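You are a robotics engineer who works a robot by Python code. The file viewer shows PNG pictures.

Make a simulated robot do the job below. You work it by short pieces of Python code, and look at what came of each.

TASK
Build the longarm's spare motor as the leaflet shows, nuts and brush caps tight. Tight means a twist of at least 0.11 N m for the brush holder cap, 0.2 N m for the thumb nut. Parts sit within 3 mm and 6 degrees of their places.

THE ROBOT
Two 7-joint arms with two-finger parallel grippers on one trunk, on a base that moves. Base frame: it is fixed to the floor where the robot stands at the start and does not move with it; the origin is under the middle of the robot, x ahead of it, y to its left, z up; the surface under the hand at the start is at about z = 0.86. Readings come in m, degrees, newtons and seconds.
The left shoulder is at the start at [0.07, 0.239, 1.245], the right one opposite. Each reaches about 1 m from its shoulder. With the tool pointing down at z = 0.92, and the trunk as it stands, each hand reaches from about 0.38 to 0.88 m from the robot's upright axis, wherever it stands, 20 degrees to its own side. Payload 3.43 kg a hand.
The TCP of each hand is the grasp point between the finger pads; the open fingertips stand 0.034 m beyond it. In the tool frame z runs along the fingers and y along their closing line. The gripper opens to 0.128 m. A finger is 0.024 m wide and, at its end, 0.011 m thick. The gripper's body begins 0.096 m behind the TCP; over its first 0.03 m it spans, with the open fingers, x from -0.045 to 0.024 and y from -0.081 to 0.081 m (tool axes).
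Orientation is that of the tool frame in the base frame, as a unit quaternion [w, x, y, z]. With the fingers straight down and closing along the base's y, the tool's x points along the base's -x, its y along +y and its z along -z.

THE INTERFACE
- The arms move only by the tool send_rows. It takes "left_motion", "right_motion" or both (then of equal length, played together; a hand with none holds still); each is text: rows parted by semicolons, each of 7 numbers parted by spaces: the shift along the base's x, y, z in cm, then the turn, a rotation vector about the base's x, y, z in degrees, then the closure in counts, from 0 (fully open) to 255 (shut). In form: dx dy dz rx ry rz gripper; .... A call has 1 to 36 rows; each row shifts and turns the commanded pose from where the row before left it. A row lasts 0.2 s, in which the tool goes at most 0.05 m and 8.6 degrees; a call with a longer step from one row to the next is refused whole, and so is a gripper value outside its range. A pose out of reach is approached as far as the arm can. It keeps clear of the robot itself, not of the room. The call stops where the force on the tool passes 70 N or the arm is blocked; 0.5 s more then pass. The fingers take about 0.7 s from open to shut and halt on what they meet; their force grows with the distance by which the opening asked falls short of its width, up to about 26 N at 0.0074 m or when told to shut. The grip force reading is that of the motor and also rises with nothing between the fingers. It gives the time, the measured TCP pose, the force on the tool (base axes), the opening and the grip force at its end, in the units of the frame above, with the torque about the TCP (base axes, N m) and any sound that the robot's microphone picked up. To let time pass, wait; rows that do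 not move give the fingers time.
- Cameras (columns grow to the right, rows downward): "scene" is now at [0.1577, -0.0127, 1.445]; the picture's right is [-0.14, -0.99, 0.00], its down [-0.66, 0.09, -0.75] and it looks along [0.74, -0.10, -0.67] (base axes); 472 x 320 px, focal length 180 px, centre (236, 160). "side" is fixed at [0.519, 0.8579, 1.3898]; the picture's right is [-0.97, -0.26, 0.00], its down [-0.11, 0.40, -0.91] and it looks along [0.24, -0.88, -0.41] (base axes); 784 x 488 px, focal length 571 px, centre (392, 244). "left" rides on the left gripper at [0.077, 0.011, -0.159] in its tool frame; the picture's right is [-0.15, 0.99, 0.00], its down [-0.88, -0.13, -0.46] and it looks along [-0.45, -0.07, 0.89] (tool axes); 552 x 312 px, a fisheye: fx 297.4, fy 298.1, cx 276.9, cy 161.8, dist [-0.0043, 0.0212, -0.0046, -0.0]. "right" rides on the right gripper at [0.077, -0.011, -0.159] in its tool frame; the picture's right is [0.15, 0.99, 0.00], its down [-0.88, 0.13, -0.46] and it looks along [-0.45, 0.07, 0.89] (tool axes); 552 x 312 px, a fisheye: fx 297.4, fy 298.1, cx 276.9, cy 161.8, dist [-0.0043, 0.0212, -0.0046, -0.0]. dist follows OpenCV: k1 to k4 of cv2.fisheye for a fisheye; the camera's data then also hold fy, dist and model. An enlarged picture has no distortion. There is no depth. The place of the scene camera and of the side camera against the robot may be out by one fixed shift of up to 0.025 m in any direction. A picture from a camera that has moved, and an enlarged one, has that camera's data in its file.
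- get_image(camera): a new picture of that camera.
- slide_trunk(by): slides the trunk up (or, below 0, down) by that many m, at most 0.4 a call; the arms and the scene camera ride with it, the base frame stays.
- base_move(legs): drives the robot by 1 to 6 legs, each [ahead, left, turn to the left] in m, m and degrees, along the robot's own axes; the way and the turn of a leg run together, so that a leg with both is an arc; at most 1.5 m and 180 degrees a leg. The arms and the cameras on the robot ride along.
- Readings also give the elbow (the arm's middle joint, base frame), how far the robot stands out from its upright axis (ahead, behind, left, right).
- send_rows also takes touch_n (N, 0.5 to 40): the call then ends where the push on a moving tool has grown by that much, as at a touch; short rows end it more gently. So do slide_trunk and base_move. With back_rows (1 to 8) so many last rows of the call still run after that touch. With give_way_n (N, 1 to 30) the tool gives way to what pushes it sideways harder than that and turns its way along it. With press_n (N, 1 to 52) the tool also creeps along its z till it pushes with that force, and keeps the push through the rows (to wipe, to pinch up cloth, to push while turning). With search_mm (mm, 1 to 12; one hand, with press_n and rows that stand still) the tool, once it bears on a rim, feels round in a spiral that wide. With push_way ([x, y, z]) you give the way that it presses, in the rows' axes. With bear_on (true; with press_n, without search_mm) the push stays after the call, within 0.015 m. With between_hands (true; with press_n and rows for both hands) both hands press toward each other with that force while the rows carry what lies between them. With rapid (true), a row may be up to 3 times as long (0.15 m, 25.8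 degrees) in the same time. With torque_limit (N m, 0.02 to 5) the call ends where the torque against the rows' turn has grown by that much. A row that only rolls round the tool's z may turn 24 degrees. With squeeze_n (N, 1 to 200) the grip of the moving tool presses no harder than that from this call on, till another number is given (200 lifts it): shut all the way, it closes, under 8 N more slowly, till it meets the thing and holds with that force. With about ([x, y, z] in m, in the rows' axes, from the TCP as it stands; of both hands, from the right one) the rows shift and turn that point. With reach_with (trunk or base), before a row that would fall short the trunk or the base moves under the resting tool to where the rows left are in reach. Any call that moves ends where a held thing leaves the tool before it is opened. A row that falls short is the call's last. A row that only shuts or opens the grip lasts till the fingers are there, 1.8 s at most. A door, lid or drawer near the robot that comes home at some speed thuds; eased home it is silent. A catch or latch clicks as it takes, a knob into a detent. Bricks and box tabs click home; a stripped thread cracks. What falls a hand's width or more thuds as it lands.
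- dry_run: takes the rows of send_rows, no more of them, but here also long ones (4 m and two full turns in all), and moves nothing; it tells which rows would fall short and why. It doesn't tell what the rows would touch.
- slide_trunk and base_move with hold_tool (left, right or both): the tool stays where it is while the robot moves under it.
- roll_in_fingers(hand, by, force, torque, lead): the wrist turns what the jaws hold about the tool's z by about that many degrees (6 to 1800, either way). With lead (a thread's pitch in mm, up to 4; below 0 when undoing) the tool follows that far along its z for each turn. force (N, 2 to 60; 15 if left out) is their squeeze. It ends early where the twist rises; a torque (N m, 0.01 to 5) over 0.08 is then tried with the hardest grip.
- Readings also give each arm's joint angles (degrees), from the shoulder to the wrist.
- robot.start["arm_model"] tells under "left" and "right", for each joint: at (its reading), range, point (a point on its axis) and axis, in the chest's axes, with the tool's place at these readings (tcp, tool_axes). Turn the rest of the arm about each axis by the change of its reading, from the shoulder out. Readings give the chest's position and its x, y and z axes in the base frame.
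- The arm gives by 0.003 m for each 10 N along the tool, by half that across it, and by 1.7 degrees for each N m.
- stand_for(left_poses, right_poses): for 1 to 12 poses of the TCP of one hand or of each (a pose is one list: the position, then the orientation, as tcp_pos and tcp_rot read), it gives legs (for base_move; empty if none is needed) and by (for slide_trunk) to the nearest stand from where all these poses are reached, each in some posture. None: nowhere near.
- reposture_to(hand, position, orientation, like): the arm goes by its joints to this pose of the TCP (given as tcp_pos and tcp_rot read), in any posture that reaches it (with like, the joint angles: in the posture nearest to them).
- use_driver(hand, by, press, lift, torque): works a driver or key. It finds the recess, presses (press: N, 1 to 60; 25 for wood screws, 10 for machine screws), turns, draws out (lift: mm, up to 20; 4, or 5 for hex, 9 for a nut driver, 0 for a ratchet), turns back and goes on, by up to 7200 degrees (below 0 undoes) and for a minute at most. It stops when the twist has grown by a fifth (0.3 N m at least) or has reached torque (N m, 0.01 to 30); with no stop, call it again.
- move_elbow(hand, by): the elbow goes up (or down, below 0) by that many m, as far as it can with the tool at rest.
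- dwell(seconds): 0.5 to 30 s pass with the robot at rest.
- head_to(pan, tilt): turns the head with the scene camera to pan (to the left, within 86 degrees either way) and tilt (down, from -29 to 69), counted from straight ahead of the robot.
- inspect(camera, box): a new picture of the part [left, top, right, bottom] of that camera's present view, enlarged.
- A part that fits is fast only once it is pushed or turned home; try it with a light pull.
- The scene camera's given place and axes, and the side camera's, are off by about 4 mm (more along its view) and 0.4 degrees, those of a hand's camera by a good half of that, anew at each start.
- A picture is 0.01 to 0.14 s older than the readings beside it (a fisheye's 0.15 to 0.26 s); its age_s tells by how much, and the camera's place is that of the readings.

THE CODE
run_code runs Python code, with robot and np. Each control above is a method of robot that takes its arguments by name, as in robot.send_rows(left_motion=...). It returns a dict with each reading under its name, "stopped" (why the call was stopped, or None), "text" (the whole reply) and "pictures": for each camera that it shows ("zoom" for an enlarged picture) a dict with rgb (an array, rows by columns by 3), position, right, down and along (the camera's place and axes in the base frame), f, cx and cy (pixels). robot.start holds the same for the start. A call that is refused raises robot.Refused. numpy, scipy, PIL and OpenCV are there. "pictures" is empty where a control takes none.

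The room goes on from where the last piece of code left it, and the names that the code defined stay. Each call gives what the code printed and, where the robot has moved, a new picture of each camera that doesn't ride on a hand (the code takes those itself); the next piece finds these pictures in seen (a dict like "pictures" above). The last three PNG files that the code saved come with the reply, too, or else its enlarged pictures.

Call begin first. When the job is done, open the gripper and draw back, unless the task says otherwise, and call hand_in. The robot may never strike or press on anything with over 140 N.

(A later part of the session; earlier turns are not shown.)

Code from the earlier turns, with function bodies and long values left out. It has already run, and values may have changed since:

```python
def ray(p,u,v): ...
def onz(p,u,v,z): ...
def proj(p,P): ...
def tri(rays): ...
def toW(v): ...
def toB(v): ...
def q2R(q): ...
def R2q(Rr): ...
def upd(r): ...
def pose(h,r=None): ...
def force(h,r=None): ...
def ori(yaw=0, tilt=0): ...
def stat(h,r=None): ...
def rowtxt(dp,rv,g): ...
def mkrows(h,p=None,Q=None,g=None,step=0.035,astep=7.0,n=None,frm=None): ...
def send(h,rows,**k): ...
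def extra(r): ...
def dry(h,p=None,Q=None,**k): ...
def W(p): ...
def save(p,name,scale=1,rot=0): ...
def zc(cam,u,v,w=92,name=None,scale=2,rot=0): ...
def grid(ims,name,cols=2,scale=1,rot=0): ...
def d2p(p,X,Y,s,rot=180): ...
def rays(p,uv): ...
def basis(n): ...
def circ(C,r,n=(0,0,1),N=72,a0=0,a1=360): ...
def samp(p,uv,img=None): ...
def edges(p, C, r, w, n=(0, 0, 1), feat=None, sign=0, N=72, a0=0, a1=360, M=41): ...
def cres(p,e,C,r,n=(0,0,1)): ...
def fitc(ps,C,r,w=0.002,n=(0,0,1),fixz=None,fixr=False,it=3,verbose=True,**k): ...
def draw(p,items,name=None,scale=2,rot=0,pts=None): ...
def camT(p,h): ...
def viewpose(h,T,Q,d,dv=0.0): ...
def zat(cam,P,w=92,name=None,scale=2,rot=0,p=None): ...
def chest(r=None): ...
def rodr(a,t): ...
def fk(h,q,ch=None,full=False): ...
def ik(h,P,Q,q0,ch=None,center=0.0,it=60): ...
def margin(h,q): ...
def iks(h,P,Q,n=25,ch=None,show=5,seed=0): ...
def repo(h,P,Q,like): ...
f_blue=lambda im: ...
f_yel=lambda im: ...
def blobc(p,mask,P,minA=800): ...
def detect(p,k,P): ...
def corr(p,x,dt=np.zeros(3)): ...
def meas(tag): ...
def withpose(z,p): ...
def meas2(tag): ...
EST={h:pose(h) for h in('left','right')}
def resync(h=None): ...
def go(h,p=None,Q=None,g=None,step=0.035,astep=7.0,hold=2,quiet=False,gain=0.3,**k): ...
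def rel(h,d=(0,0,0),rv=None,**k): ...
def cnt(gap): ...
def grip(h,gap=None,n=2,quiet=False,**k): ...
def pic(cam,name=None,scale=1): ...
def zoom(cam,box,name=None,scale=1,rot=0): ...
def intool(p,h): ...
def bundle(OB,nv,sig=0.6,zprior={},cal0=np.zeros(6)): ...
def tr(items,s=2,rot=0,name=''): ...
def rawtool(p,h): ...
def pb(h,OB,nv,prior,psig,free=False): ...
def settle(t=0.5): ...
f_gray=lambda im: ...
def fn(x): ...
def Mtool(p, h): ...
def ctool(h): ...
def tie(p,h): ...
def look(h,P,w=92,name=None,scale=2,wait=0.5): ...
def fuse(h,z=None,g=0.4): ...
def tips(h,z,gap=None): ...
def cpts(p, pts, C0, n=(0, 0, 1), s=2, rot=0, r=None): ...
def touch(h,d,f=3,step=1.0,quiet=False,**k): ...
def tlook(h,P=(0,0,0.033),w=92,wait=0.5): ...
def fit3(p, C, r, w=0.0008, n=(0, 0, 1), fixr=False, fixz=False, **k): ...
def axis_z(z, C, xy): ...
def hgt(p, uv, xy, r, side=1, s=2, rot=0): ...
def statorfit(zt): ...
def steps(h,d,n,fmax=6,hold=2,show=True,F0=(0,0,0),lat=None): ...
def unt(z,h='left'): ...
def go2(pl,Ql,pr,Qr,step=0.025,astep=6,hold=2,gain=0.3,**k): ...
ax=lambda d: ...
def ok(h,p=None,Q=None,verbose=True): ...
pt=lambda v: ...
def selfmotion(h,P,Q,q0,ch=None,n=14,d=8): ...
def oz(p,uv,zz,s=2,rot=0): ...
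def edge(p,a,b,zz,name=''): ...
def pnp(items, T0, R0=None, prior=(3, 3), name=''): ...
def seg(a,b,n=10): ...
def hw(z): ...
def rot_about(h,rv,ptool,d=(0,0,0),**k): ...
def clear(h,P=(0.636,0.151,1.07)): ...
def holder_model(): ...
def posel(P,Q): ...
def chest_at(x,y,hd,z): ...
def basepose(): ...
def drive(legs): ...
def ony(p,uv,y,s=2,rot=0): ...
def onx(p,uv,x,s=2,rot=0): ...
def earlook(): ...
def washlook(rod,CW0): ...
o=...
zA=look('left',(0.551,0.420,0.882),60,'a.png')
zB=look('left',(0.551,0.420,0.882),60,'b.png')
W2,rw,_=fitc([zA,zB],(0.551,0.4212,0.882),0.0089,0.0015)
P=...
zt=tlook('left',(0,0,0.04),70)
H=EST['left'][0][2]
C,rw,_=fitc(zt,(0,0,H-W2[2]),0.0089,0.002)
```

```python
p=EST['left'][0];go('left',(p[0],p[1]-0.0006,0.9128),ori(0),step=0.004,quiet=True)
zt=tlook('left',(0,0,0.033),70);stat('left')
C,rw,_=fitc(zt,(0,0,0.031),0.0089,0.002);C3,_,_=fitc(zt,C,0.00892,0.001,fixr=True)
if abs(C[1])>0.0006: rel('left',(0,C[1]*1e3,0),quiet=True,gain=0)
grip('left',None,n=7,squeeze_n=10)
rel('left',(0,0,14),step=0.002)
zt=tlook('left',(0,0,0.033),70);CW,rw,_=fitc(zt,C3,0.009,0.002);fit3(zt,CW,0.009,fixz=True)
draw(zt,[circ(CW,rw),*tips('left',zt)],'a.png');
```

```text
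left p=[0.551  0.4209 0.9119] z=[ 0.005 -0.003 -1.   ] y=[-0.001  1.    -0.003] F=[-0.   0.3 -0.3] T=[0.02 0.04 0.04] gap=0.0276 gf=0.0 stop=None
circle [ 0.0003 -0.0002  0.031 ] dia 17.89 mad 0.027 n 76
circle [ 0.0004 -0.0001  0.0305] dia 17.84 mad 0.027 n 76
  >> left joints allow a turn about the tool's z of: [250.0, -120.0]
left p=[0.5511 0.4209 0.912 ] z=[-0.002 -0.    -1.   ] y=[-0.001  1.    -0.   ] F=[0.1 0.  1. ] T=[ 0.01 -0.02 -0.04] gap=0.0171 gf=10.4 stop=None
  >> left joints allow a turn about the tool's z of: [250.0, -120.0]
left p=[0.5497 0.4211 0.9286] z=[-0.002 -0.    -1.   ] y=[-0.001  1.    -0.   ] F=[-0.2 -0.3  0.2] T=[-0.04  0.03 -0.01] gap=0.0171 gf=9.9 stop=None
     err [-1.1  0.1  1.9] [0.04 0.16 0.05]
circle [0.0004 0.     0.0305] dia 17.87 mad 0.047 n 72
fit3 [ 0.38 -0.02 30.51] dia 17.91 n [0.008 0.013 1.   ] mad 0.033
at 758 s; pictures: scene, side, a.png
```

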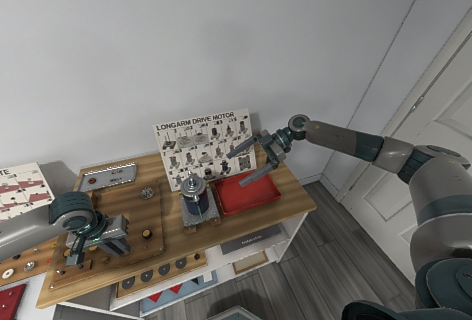

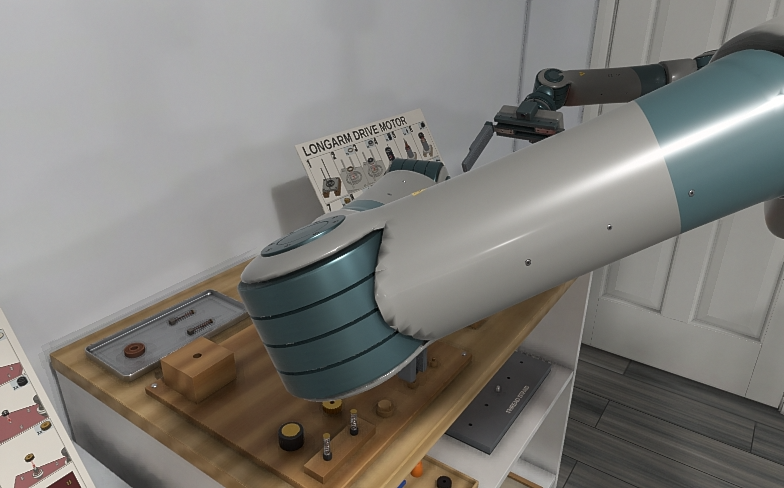

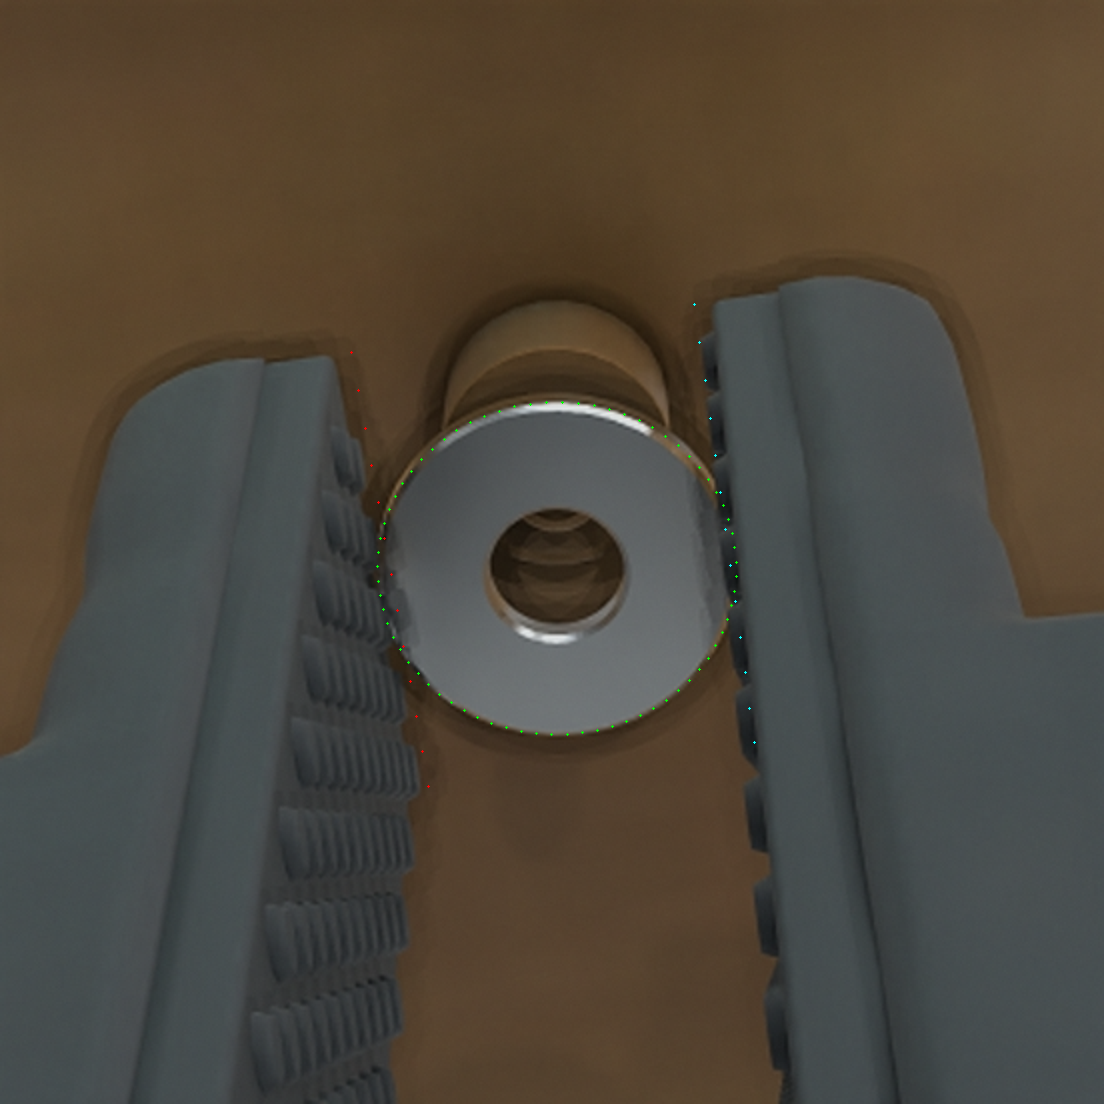

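```python
for P,s in (((0.555,0.42,1.0),0.02),((0.575,0.33,1.125),0.03),((0.579,0.1512,1.125),0.03),((0.5791,0.1512,1.087),0.01)):
    if not ok('left',P,ori(0)): break
    r=go('left',P,ori(0),step=s,quiet=True)
stat('left')
zt,zr,CW=washlook((0.579,0.151),CW)
```

```text
left p=[0.5783 0.1508 1.0872] z=[-0.002 -0.    -1.   ] y=[-0.001  1.    -0.   ] F=[-0.3  0.1 -0.6] T=[-0.02  0.02 -0.01] gap=0.0171 gf=10.1 stop=None
circle [0.0003 0.     0.0305] dia 17.86 mad 0.09 n 76
at 765 s; pictures: scene, side, a.png, b.png
```

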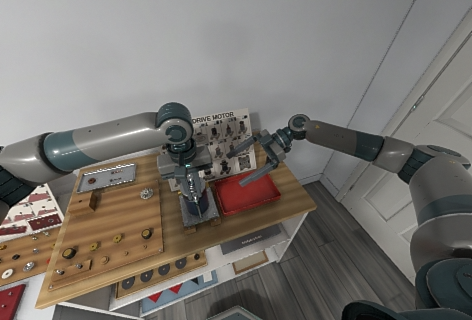

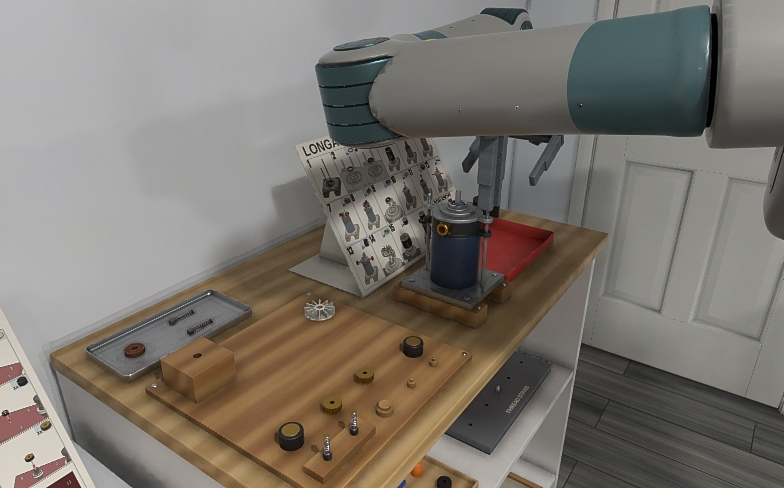

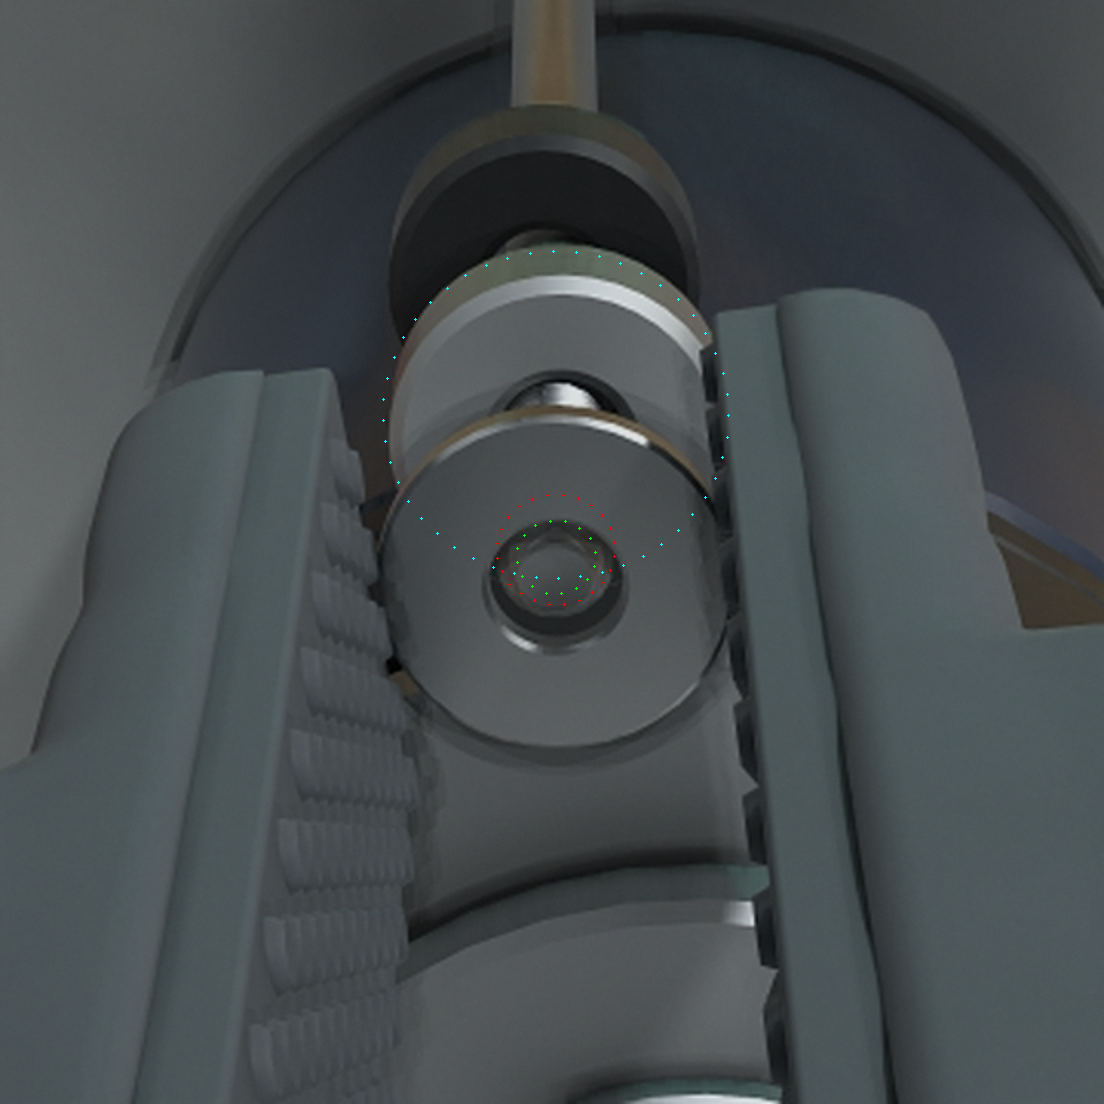

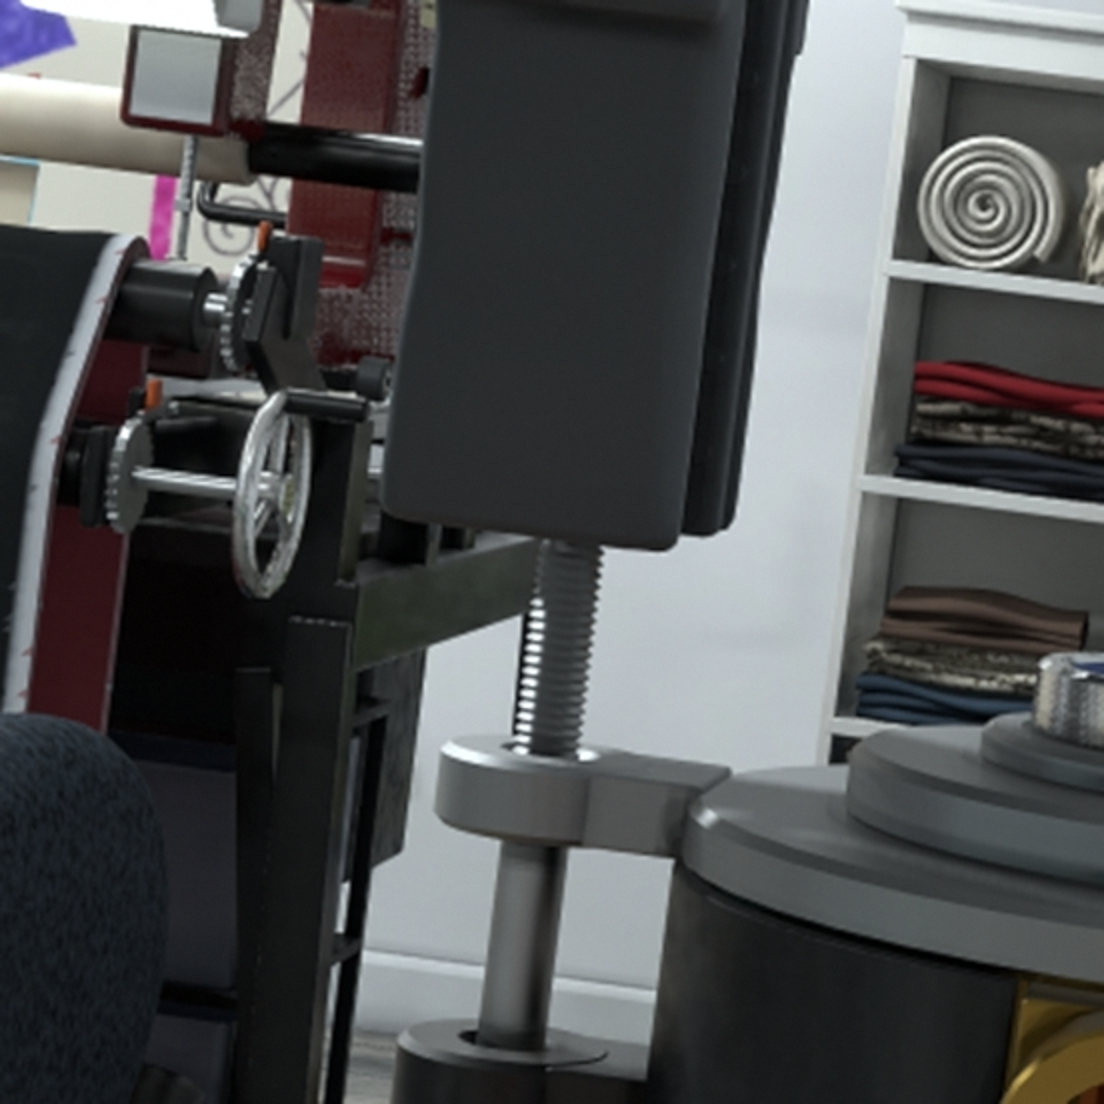

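```python
rel('left',(0.6,0.05,0),quiet=True,gain=0)
o=steps('left',(0,0,-1.0),6,fmax=1.5,lat=1.5)
zt=tlook('left',(0,0,0.035),60);save(zt,'a.png',2)
if len(o)==6:
    o=steps('left',(0,0,-2.5),5,fmax=1.5,lat=1.5)
    if len(o)==5: o=steps('left',(0,0,-0.7),6,fmax=1.3,lat=2)
if EST['left'][0][2]<1.069:
    grip('left',0.026,n=5)
    rel('left',(0,0,30),step=0.006,quiet=True)
    zr=look('right',(0.579,0.151,1.04),46);save(zr,'b.png',2,180)
    zt=tlook('left',(0,0,0.06),60,wait=0);save(zt,'c.png',2)
```

```text
0 cmd [ 579.5  151.1 1086.1] meas [ 579.4  150.2 1086.1] F [ 0.1 -0.  -0.1] T [ 0.   -0.01  0.02]  
1 cmd [ 579.5  151.1 1085.1] meas [ 578.6  150.7 1085.8] F [ 0.1 -0.1 -0.3] T [-0.03 -0.03  0.  ]  
2 cmd [ 579.5  151.1 1084.1] meas [ 579.   149.7 1084.9] F [ 0.1  0.4 -0.4] T [0.03 0.01 0.03]  
3 cmd [ 579.5  151.1 1083.1] meas [ 579.6  150.7 1083.4] F [ 0.4 -0.1  0.1] T [-0.03 -0.   -0.01]  
4 cmd [ 579.5  151.1 1082.1] meas [ 579.7  150.7 1083.3] F [-0.5 -0.1 -0.4] T [-0.    0.01  0.01]  
5 cmd [ 579.5  151.1 1081.1] meas [ 579.1  150.1 1081.5] F [ 0.1 -0.4 -0.3] T [-0.01 -0.   -0.01]  
0 cmd [ 579.5  151.1 1078.6] meas [ 579.5  151.  1078.7] F [ 0.5 -0.3 -0.1] T [-0.01  0.03 -0.02]  
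1 cmd [ 579.5  151.1 1076.1] meas [ 578.7  150.8 1076.4] F [-0.2  0.4  0.1] T [-0.01  0.03  0.  ]  
2 cmd [ 579.5  151.1 1073.6] meas [ 578.7  149.9 1074.4] F [0.2 0.2 0.2] T [0.05 0.01 0.  ]  
3 cmd [ 579.5  151.1 1071.1] meas [ 579.   149.8 1070.6] F [-1.5 -0.1  0.2] T [0.01 0.05 0.  ]
at 773 s; pictures: scene, side, a.png
```

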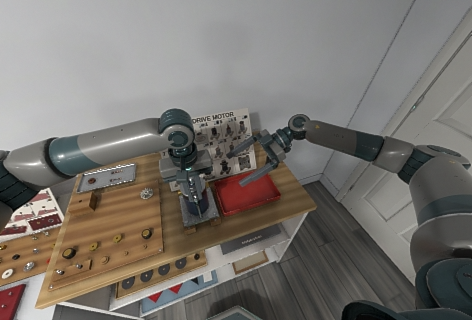

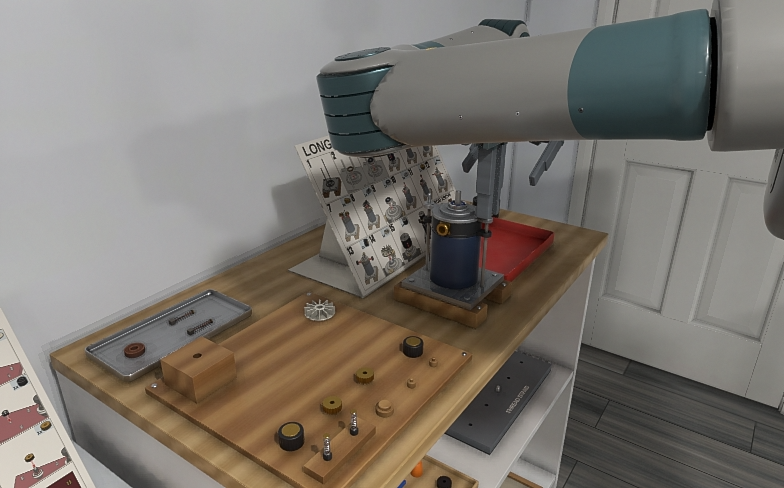

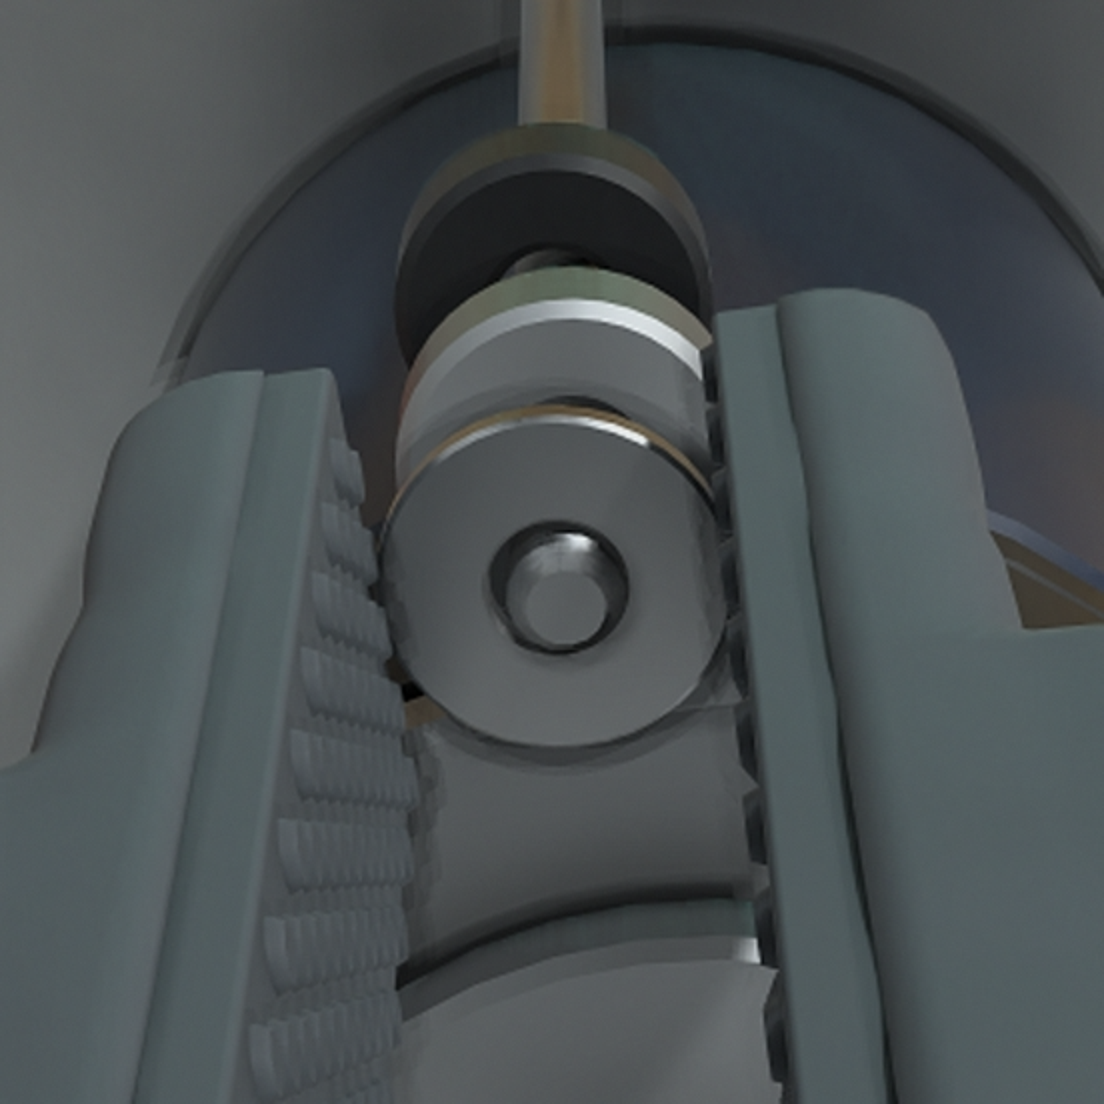

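```python
rel('left',(-0.3,0,0),quiet=True,gain=0)
o=steps('left',(0,0,-0.8),7,fmax=1.3,lat=2.5)
if EST['left'][0][2]<1.069:
    grip('left',0.026,n=5)
    rel('left',(0,0,30),step=0.006,quiet=True)
    zr=look('right',(0.579,0.151,1.04),46);save(zr,'b.png',2,180)
    zt=tlook('left',(0,0,0.06),60,wait=0);save(zt,'c.png',2)
```

```text
0 cmd [ 579.2  151.1 1070.3] meas [ 580.   151.2 1070.3] F [ 0.2 -0.3 -0.2] T [ 0.02  0.02 -0.03]  
1 cmd [ 579.2  151.1 1069.5] meas [ 578.7  151.1 1069.8] F [ 0.  -0.2 -0.6] T [ 0.   -0.01  0.01]  
2 cmd [ 579.2  151.1 1068.7] meas [ 580.   150.5 1068.5] F [-0.1 -0.3 -0.2] T [-0.01 -0.   -0.01]  
3 cmd [ 579.2  151.1 1067.9] meas [ 577.9  150.5 1067.4] F [0.1 0.3 0. ] T [-0.01  0.05 -0.03]  
4 cmd [ 579.2  151.1 1067.1] meas [ 578.   150.5 1067.4] F [-0.   0.   1.6] T [ 0.01  0.01 -0.02]  
  >> left joints allow a turn about the tool's z of: [260.0, -80.0]
left p=[0.5788 0.1514 1.0666] z=[-0.004  0.001 -1.   ] y=[-0.001  1.     0.001] F=[-0.2 -0.1  0.6] T=[ 0.02 -0.   -0.02] gap=0.0263 gf=0.0 stop=None
at 781 s; pictures: scene, side, b.png, c.png
```

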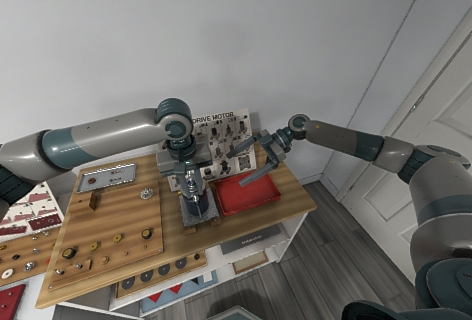

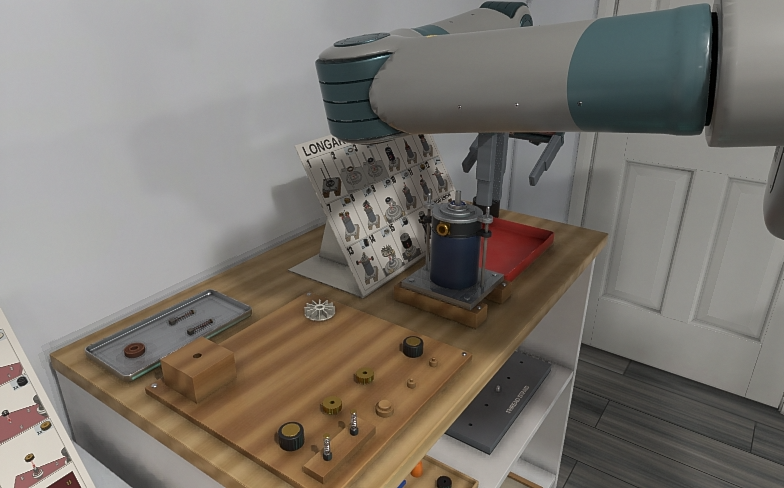

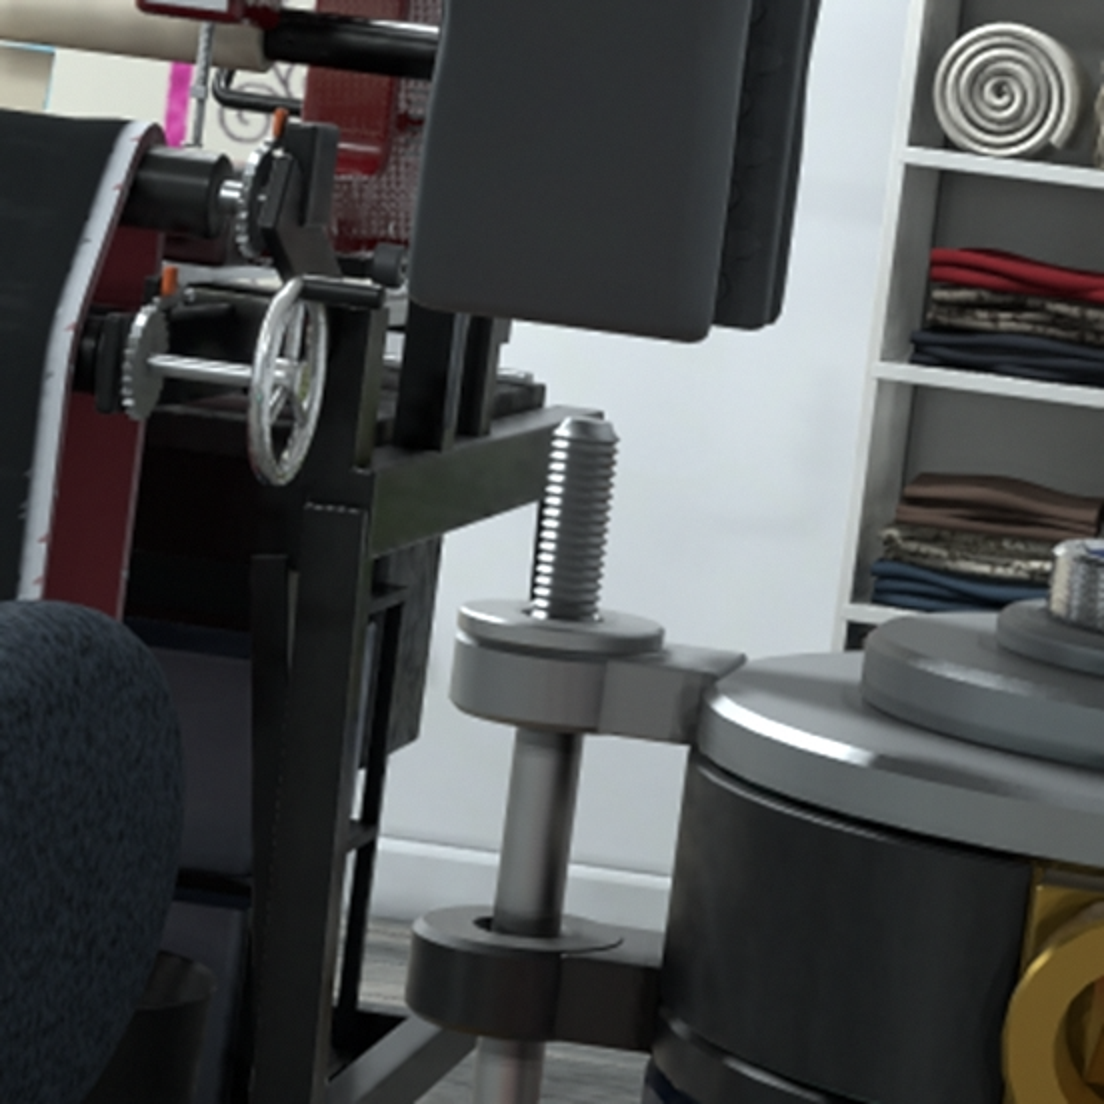

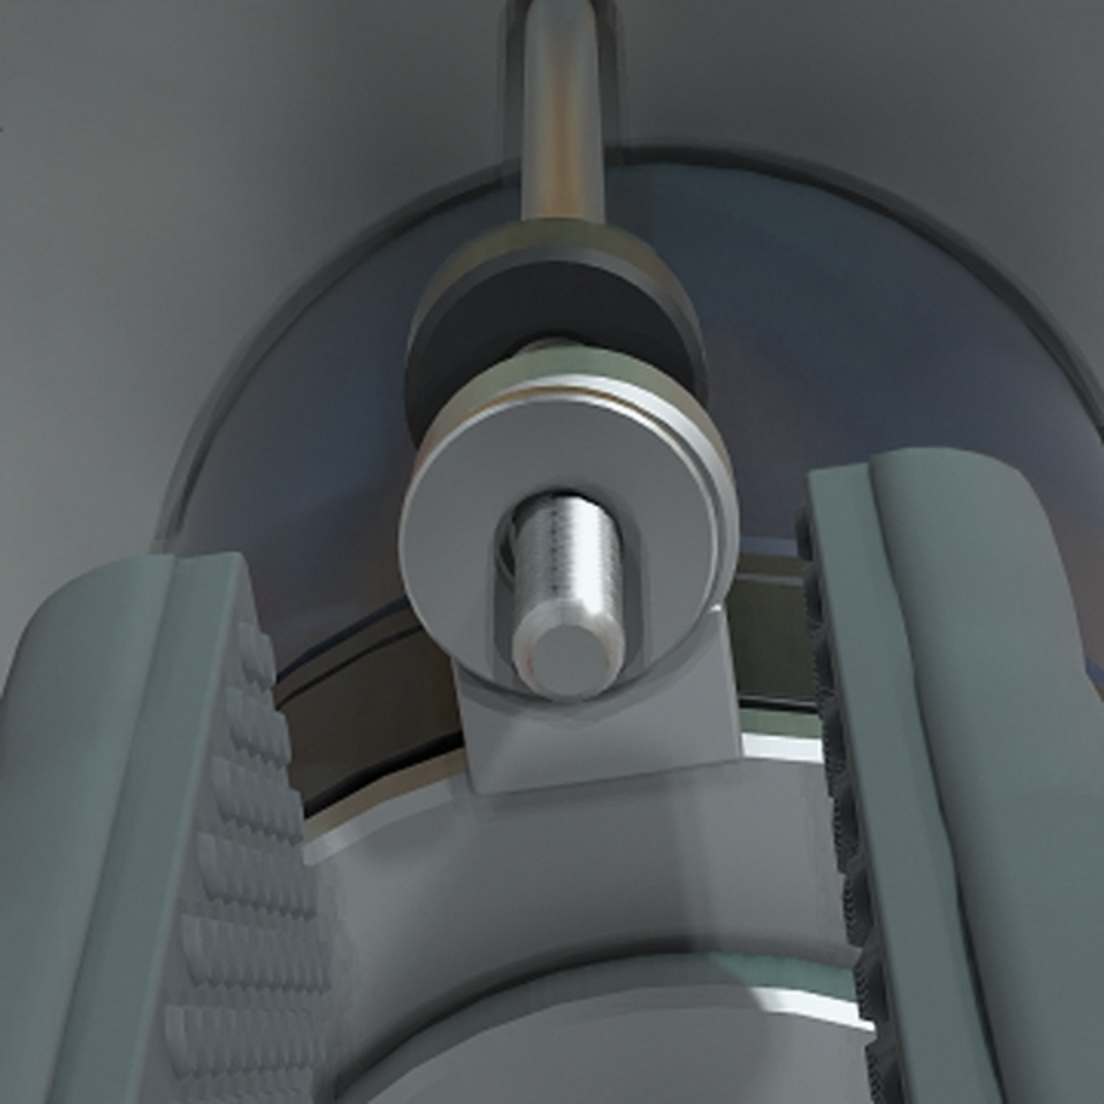

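```python
for P,Q,s in (((0.579,0.17,1.13),ori(0),0.02),((0.60,0.38,1.11),ori(0),0.03),((0.612,0.451,0.96),ori(0),0.03)):
    if not ok('left',P,Q): break
    r=go('left',P,Q,step=s,quiet=True,g=cnt(0.05))
zA=look('left',(0.612,0.451,0.886),70,'a.png')
zA2=look('left',(0.608,0.527,0.886),70,wait=0)
P=(0.60,0.451,0.945)
if ok('left',P,ori(0,48)): go('left',P,ori(0,48),quiet=True)
stat('left');clear('left')
zB=look('left',(0.612,0.451,0.880),60,'b.png')
zB2=look('left',(0.608,0.527,0.880),60,'c.png',wait=0)
```

```text
left p=[0.6009 0.4528 0.9452] z=[ 0.744  0.003 -0.669] y=[-0.004  1.    -0.   ] F=[0.1 0.2 0.3] T=[-0.02  0.    0.04] gap=0.0501 gf=0.1 stop=None
left q [48.4, 57.0, -90.2, 133.1, 0.0, -76.4, 90.3] elbow [0.34 0.77 1.18] link distances [0.621 0.37 ]
at 789 s; pictures: scene, side, a.png, b.png, c.png
```

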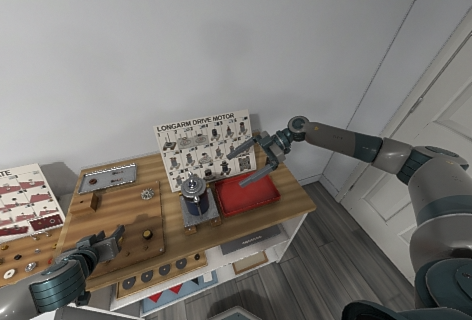

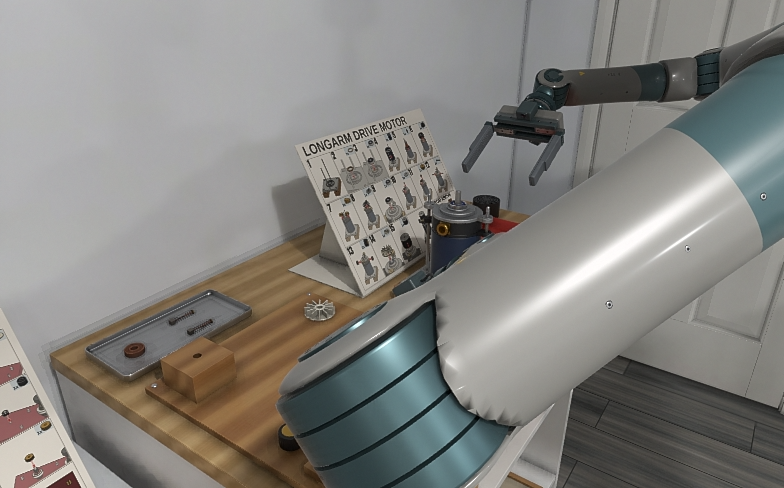

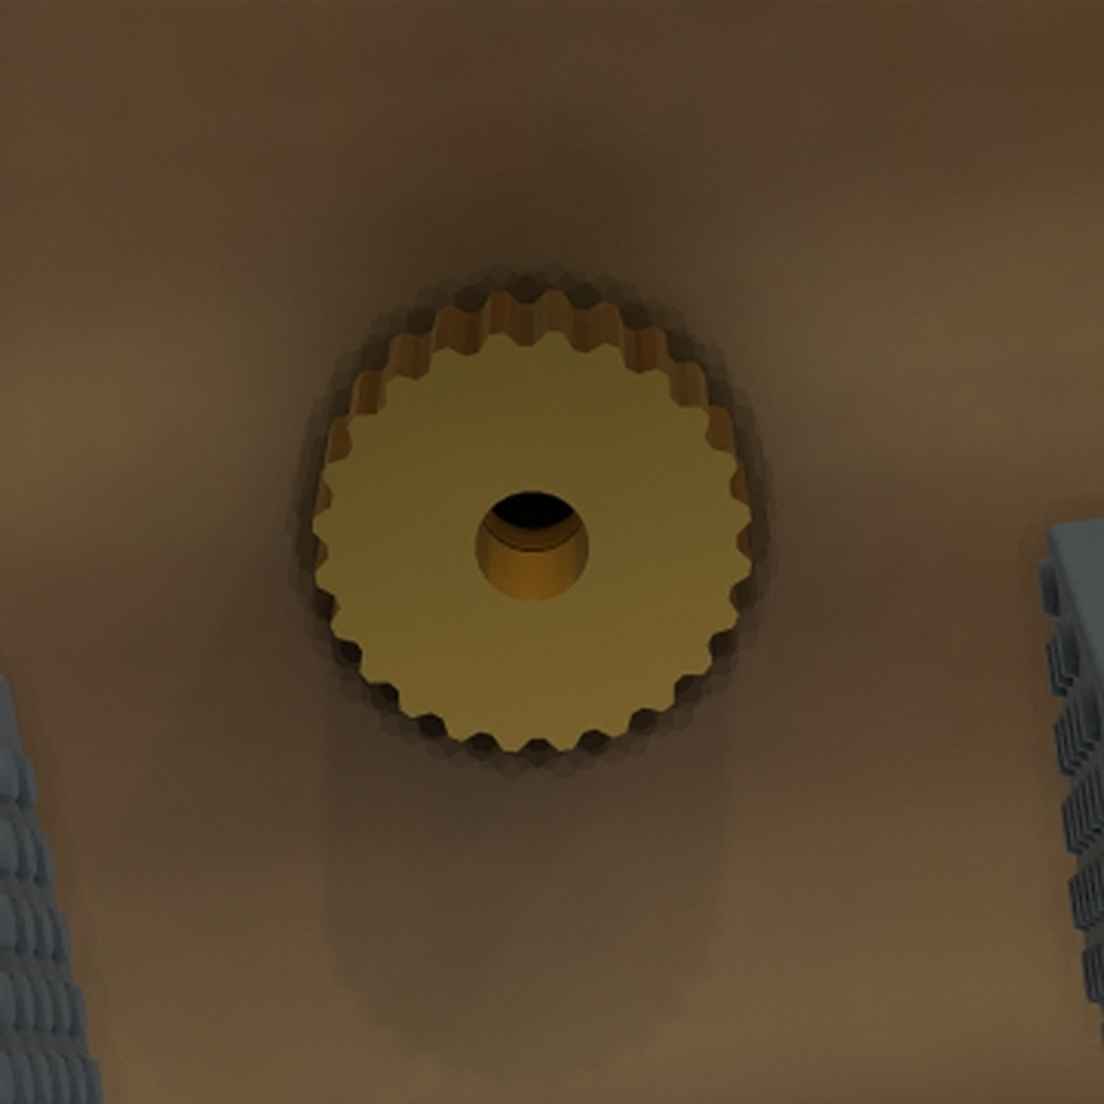

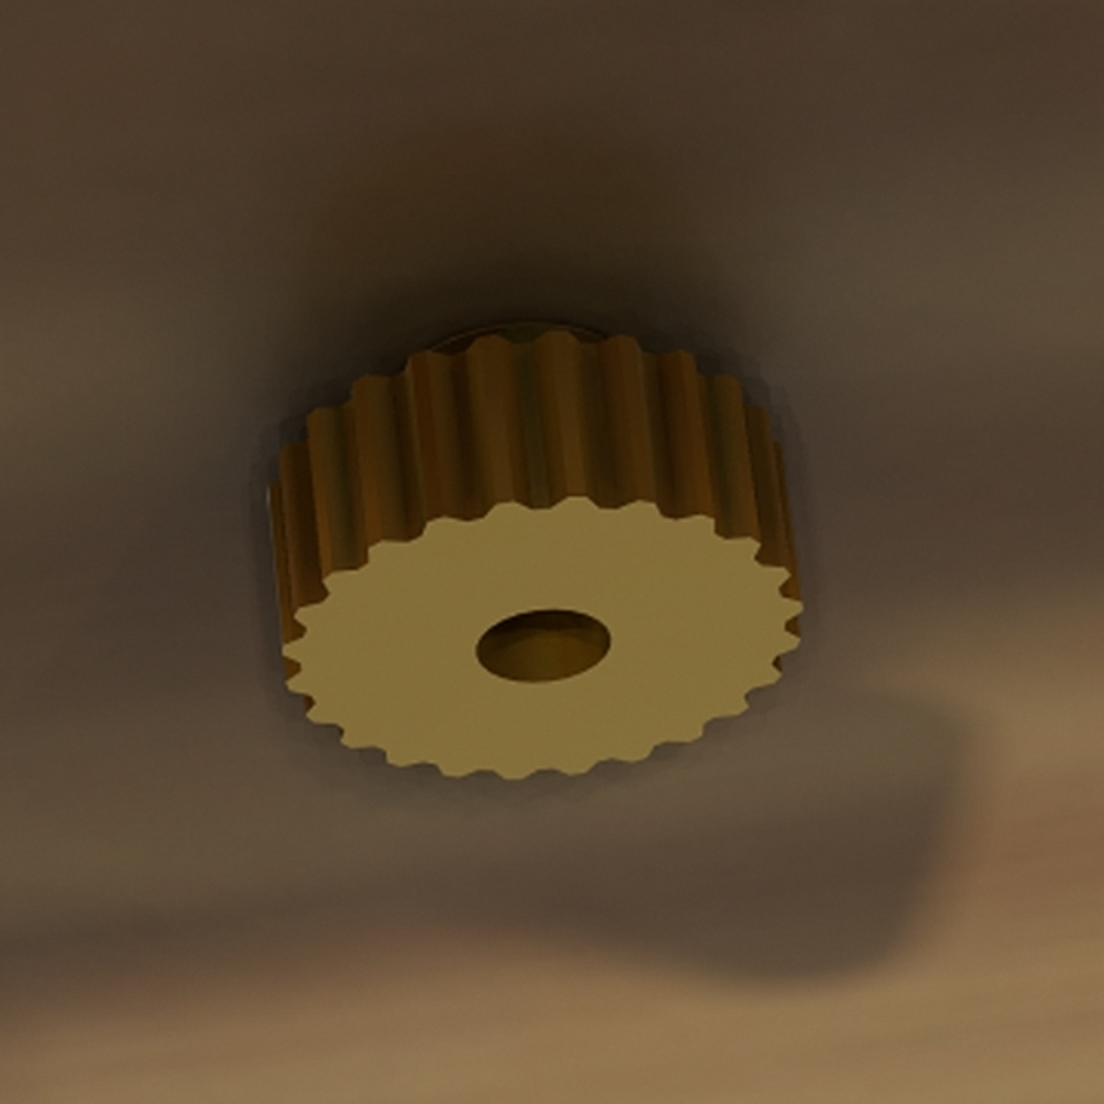

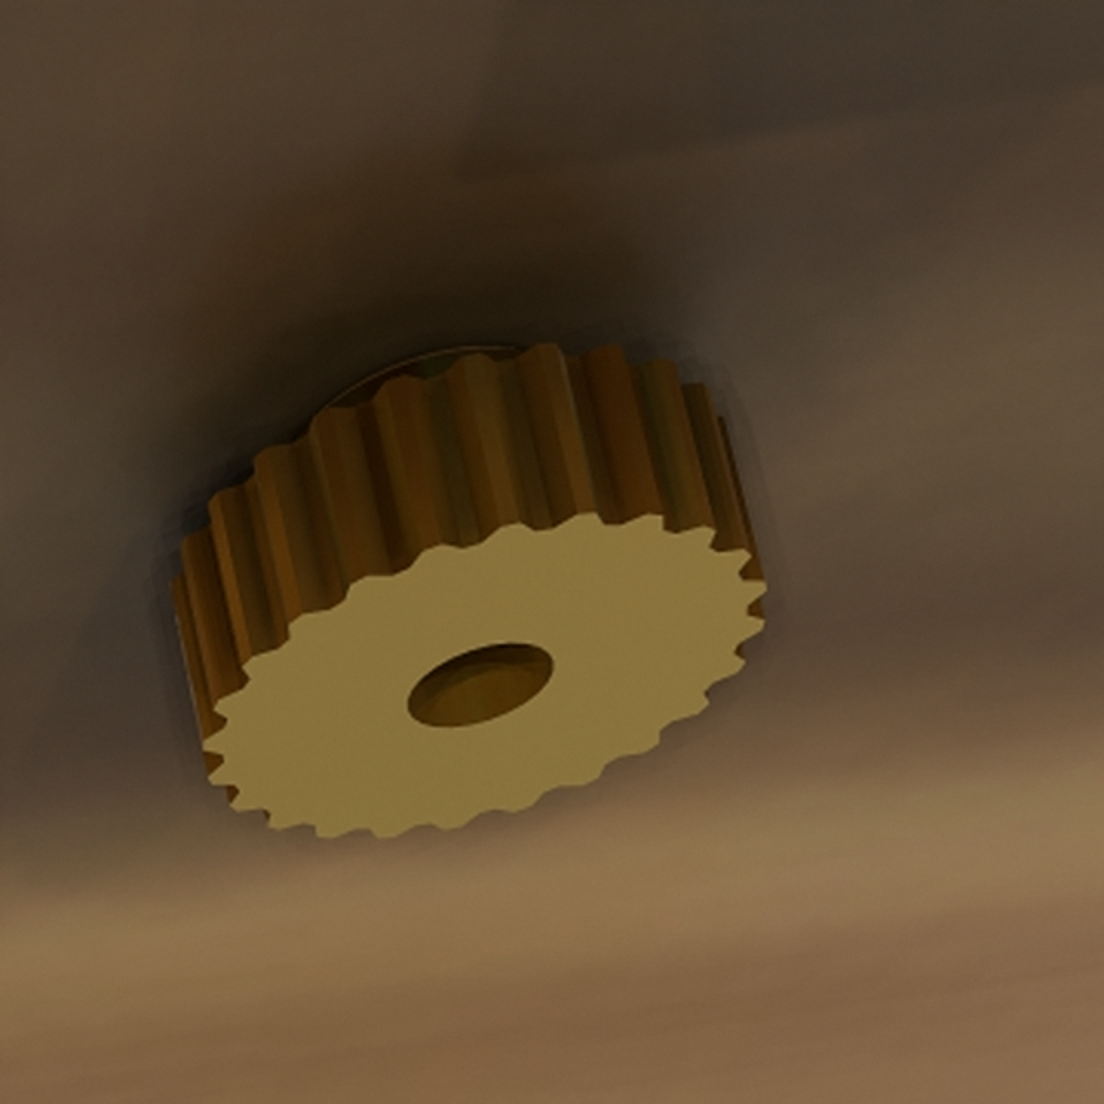

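```python
N1=tr([(zA,(532,546)),(zB,(543,646))],name='n1')
N1,rh,_=fitc([zA,zB],N1,0.0036,0.0008,feat=f_gray,sign=1)
N2,rh2,_=fitc([zB2],oz(zB2,(481,685),N1[2]),0.0036,0.0008,feat=f_gray,sign=1)
N2b,rh2,_=fitc([zA2],N2,0.0036,0.002,feat=f_gray,sign=1)
cpts(zA,[(313,524),(555,332),(751,565),(510,752),(350,421),(712,668)],N1[2])
print('head bottom/top',hgt(zB,(560,331),N1,0.0138,-1),hgt(zB,(578,497),N1,0.0138,-1))
for P,Q,s in (((0.611,0.451,0.96),ori(0),0.02),((N1[0],N1[1],N1[2]+0.042),ori(0),0.012)):
    if not ok('left',P,Q): break
    r=go('left',P,Q,step=s,quiet=True,g=cnt(0.038))
stat('left')
zt=tlook('left',(0,0,0.04),80);H=EST['left'][0][2]
C,rw,_=fitc(zt,(0,0,H-N1[2]),0.0036,0.002,feat=f_gray,sign=1)
draw(zt,[circ(C,rw),circ(C,0.0138),*tips('left',zt)],'a.png');
```

```text
n1 [611.  449.7 885. ] [0.05 0.05]
circle [0.6111 0.4498 0.885 ] dia 6.74 mad 0.03 n 141
circle [0.6081 0.5247 0.885 ] dia 6.7 mad 0.014 n 76
circle [0.608  0.5253 0.885 ] dia 6.78 mad 0.011 n 76
pts circle [611.13 449.81 885.03] dia 26.21 res [-0.03 -0.02 -0.06 -0.04  0.06  0.09]
head bottom/top 876.7 885.59
left p=[0.6112 0.4509 0.9261] z=[ 0.004  0.003 -1.   ] y=[-0.001  1.     0.003] F=[ 0.4  0.  -0.5] T=[0.   0.   0.02] gap=0.0382 gf=0.1 stop=None
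circle [0.0001 0.0001 0.0417] dia 6.77 mad 0.012 n 76
at 793 s; pictures: scene, side, a.png
```

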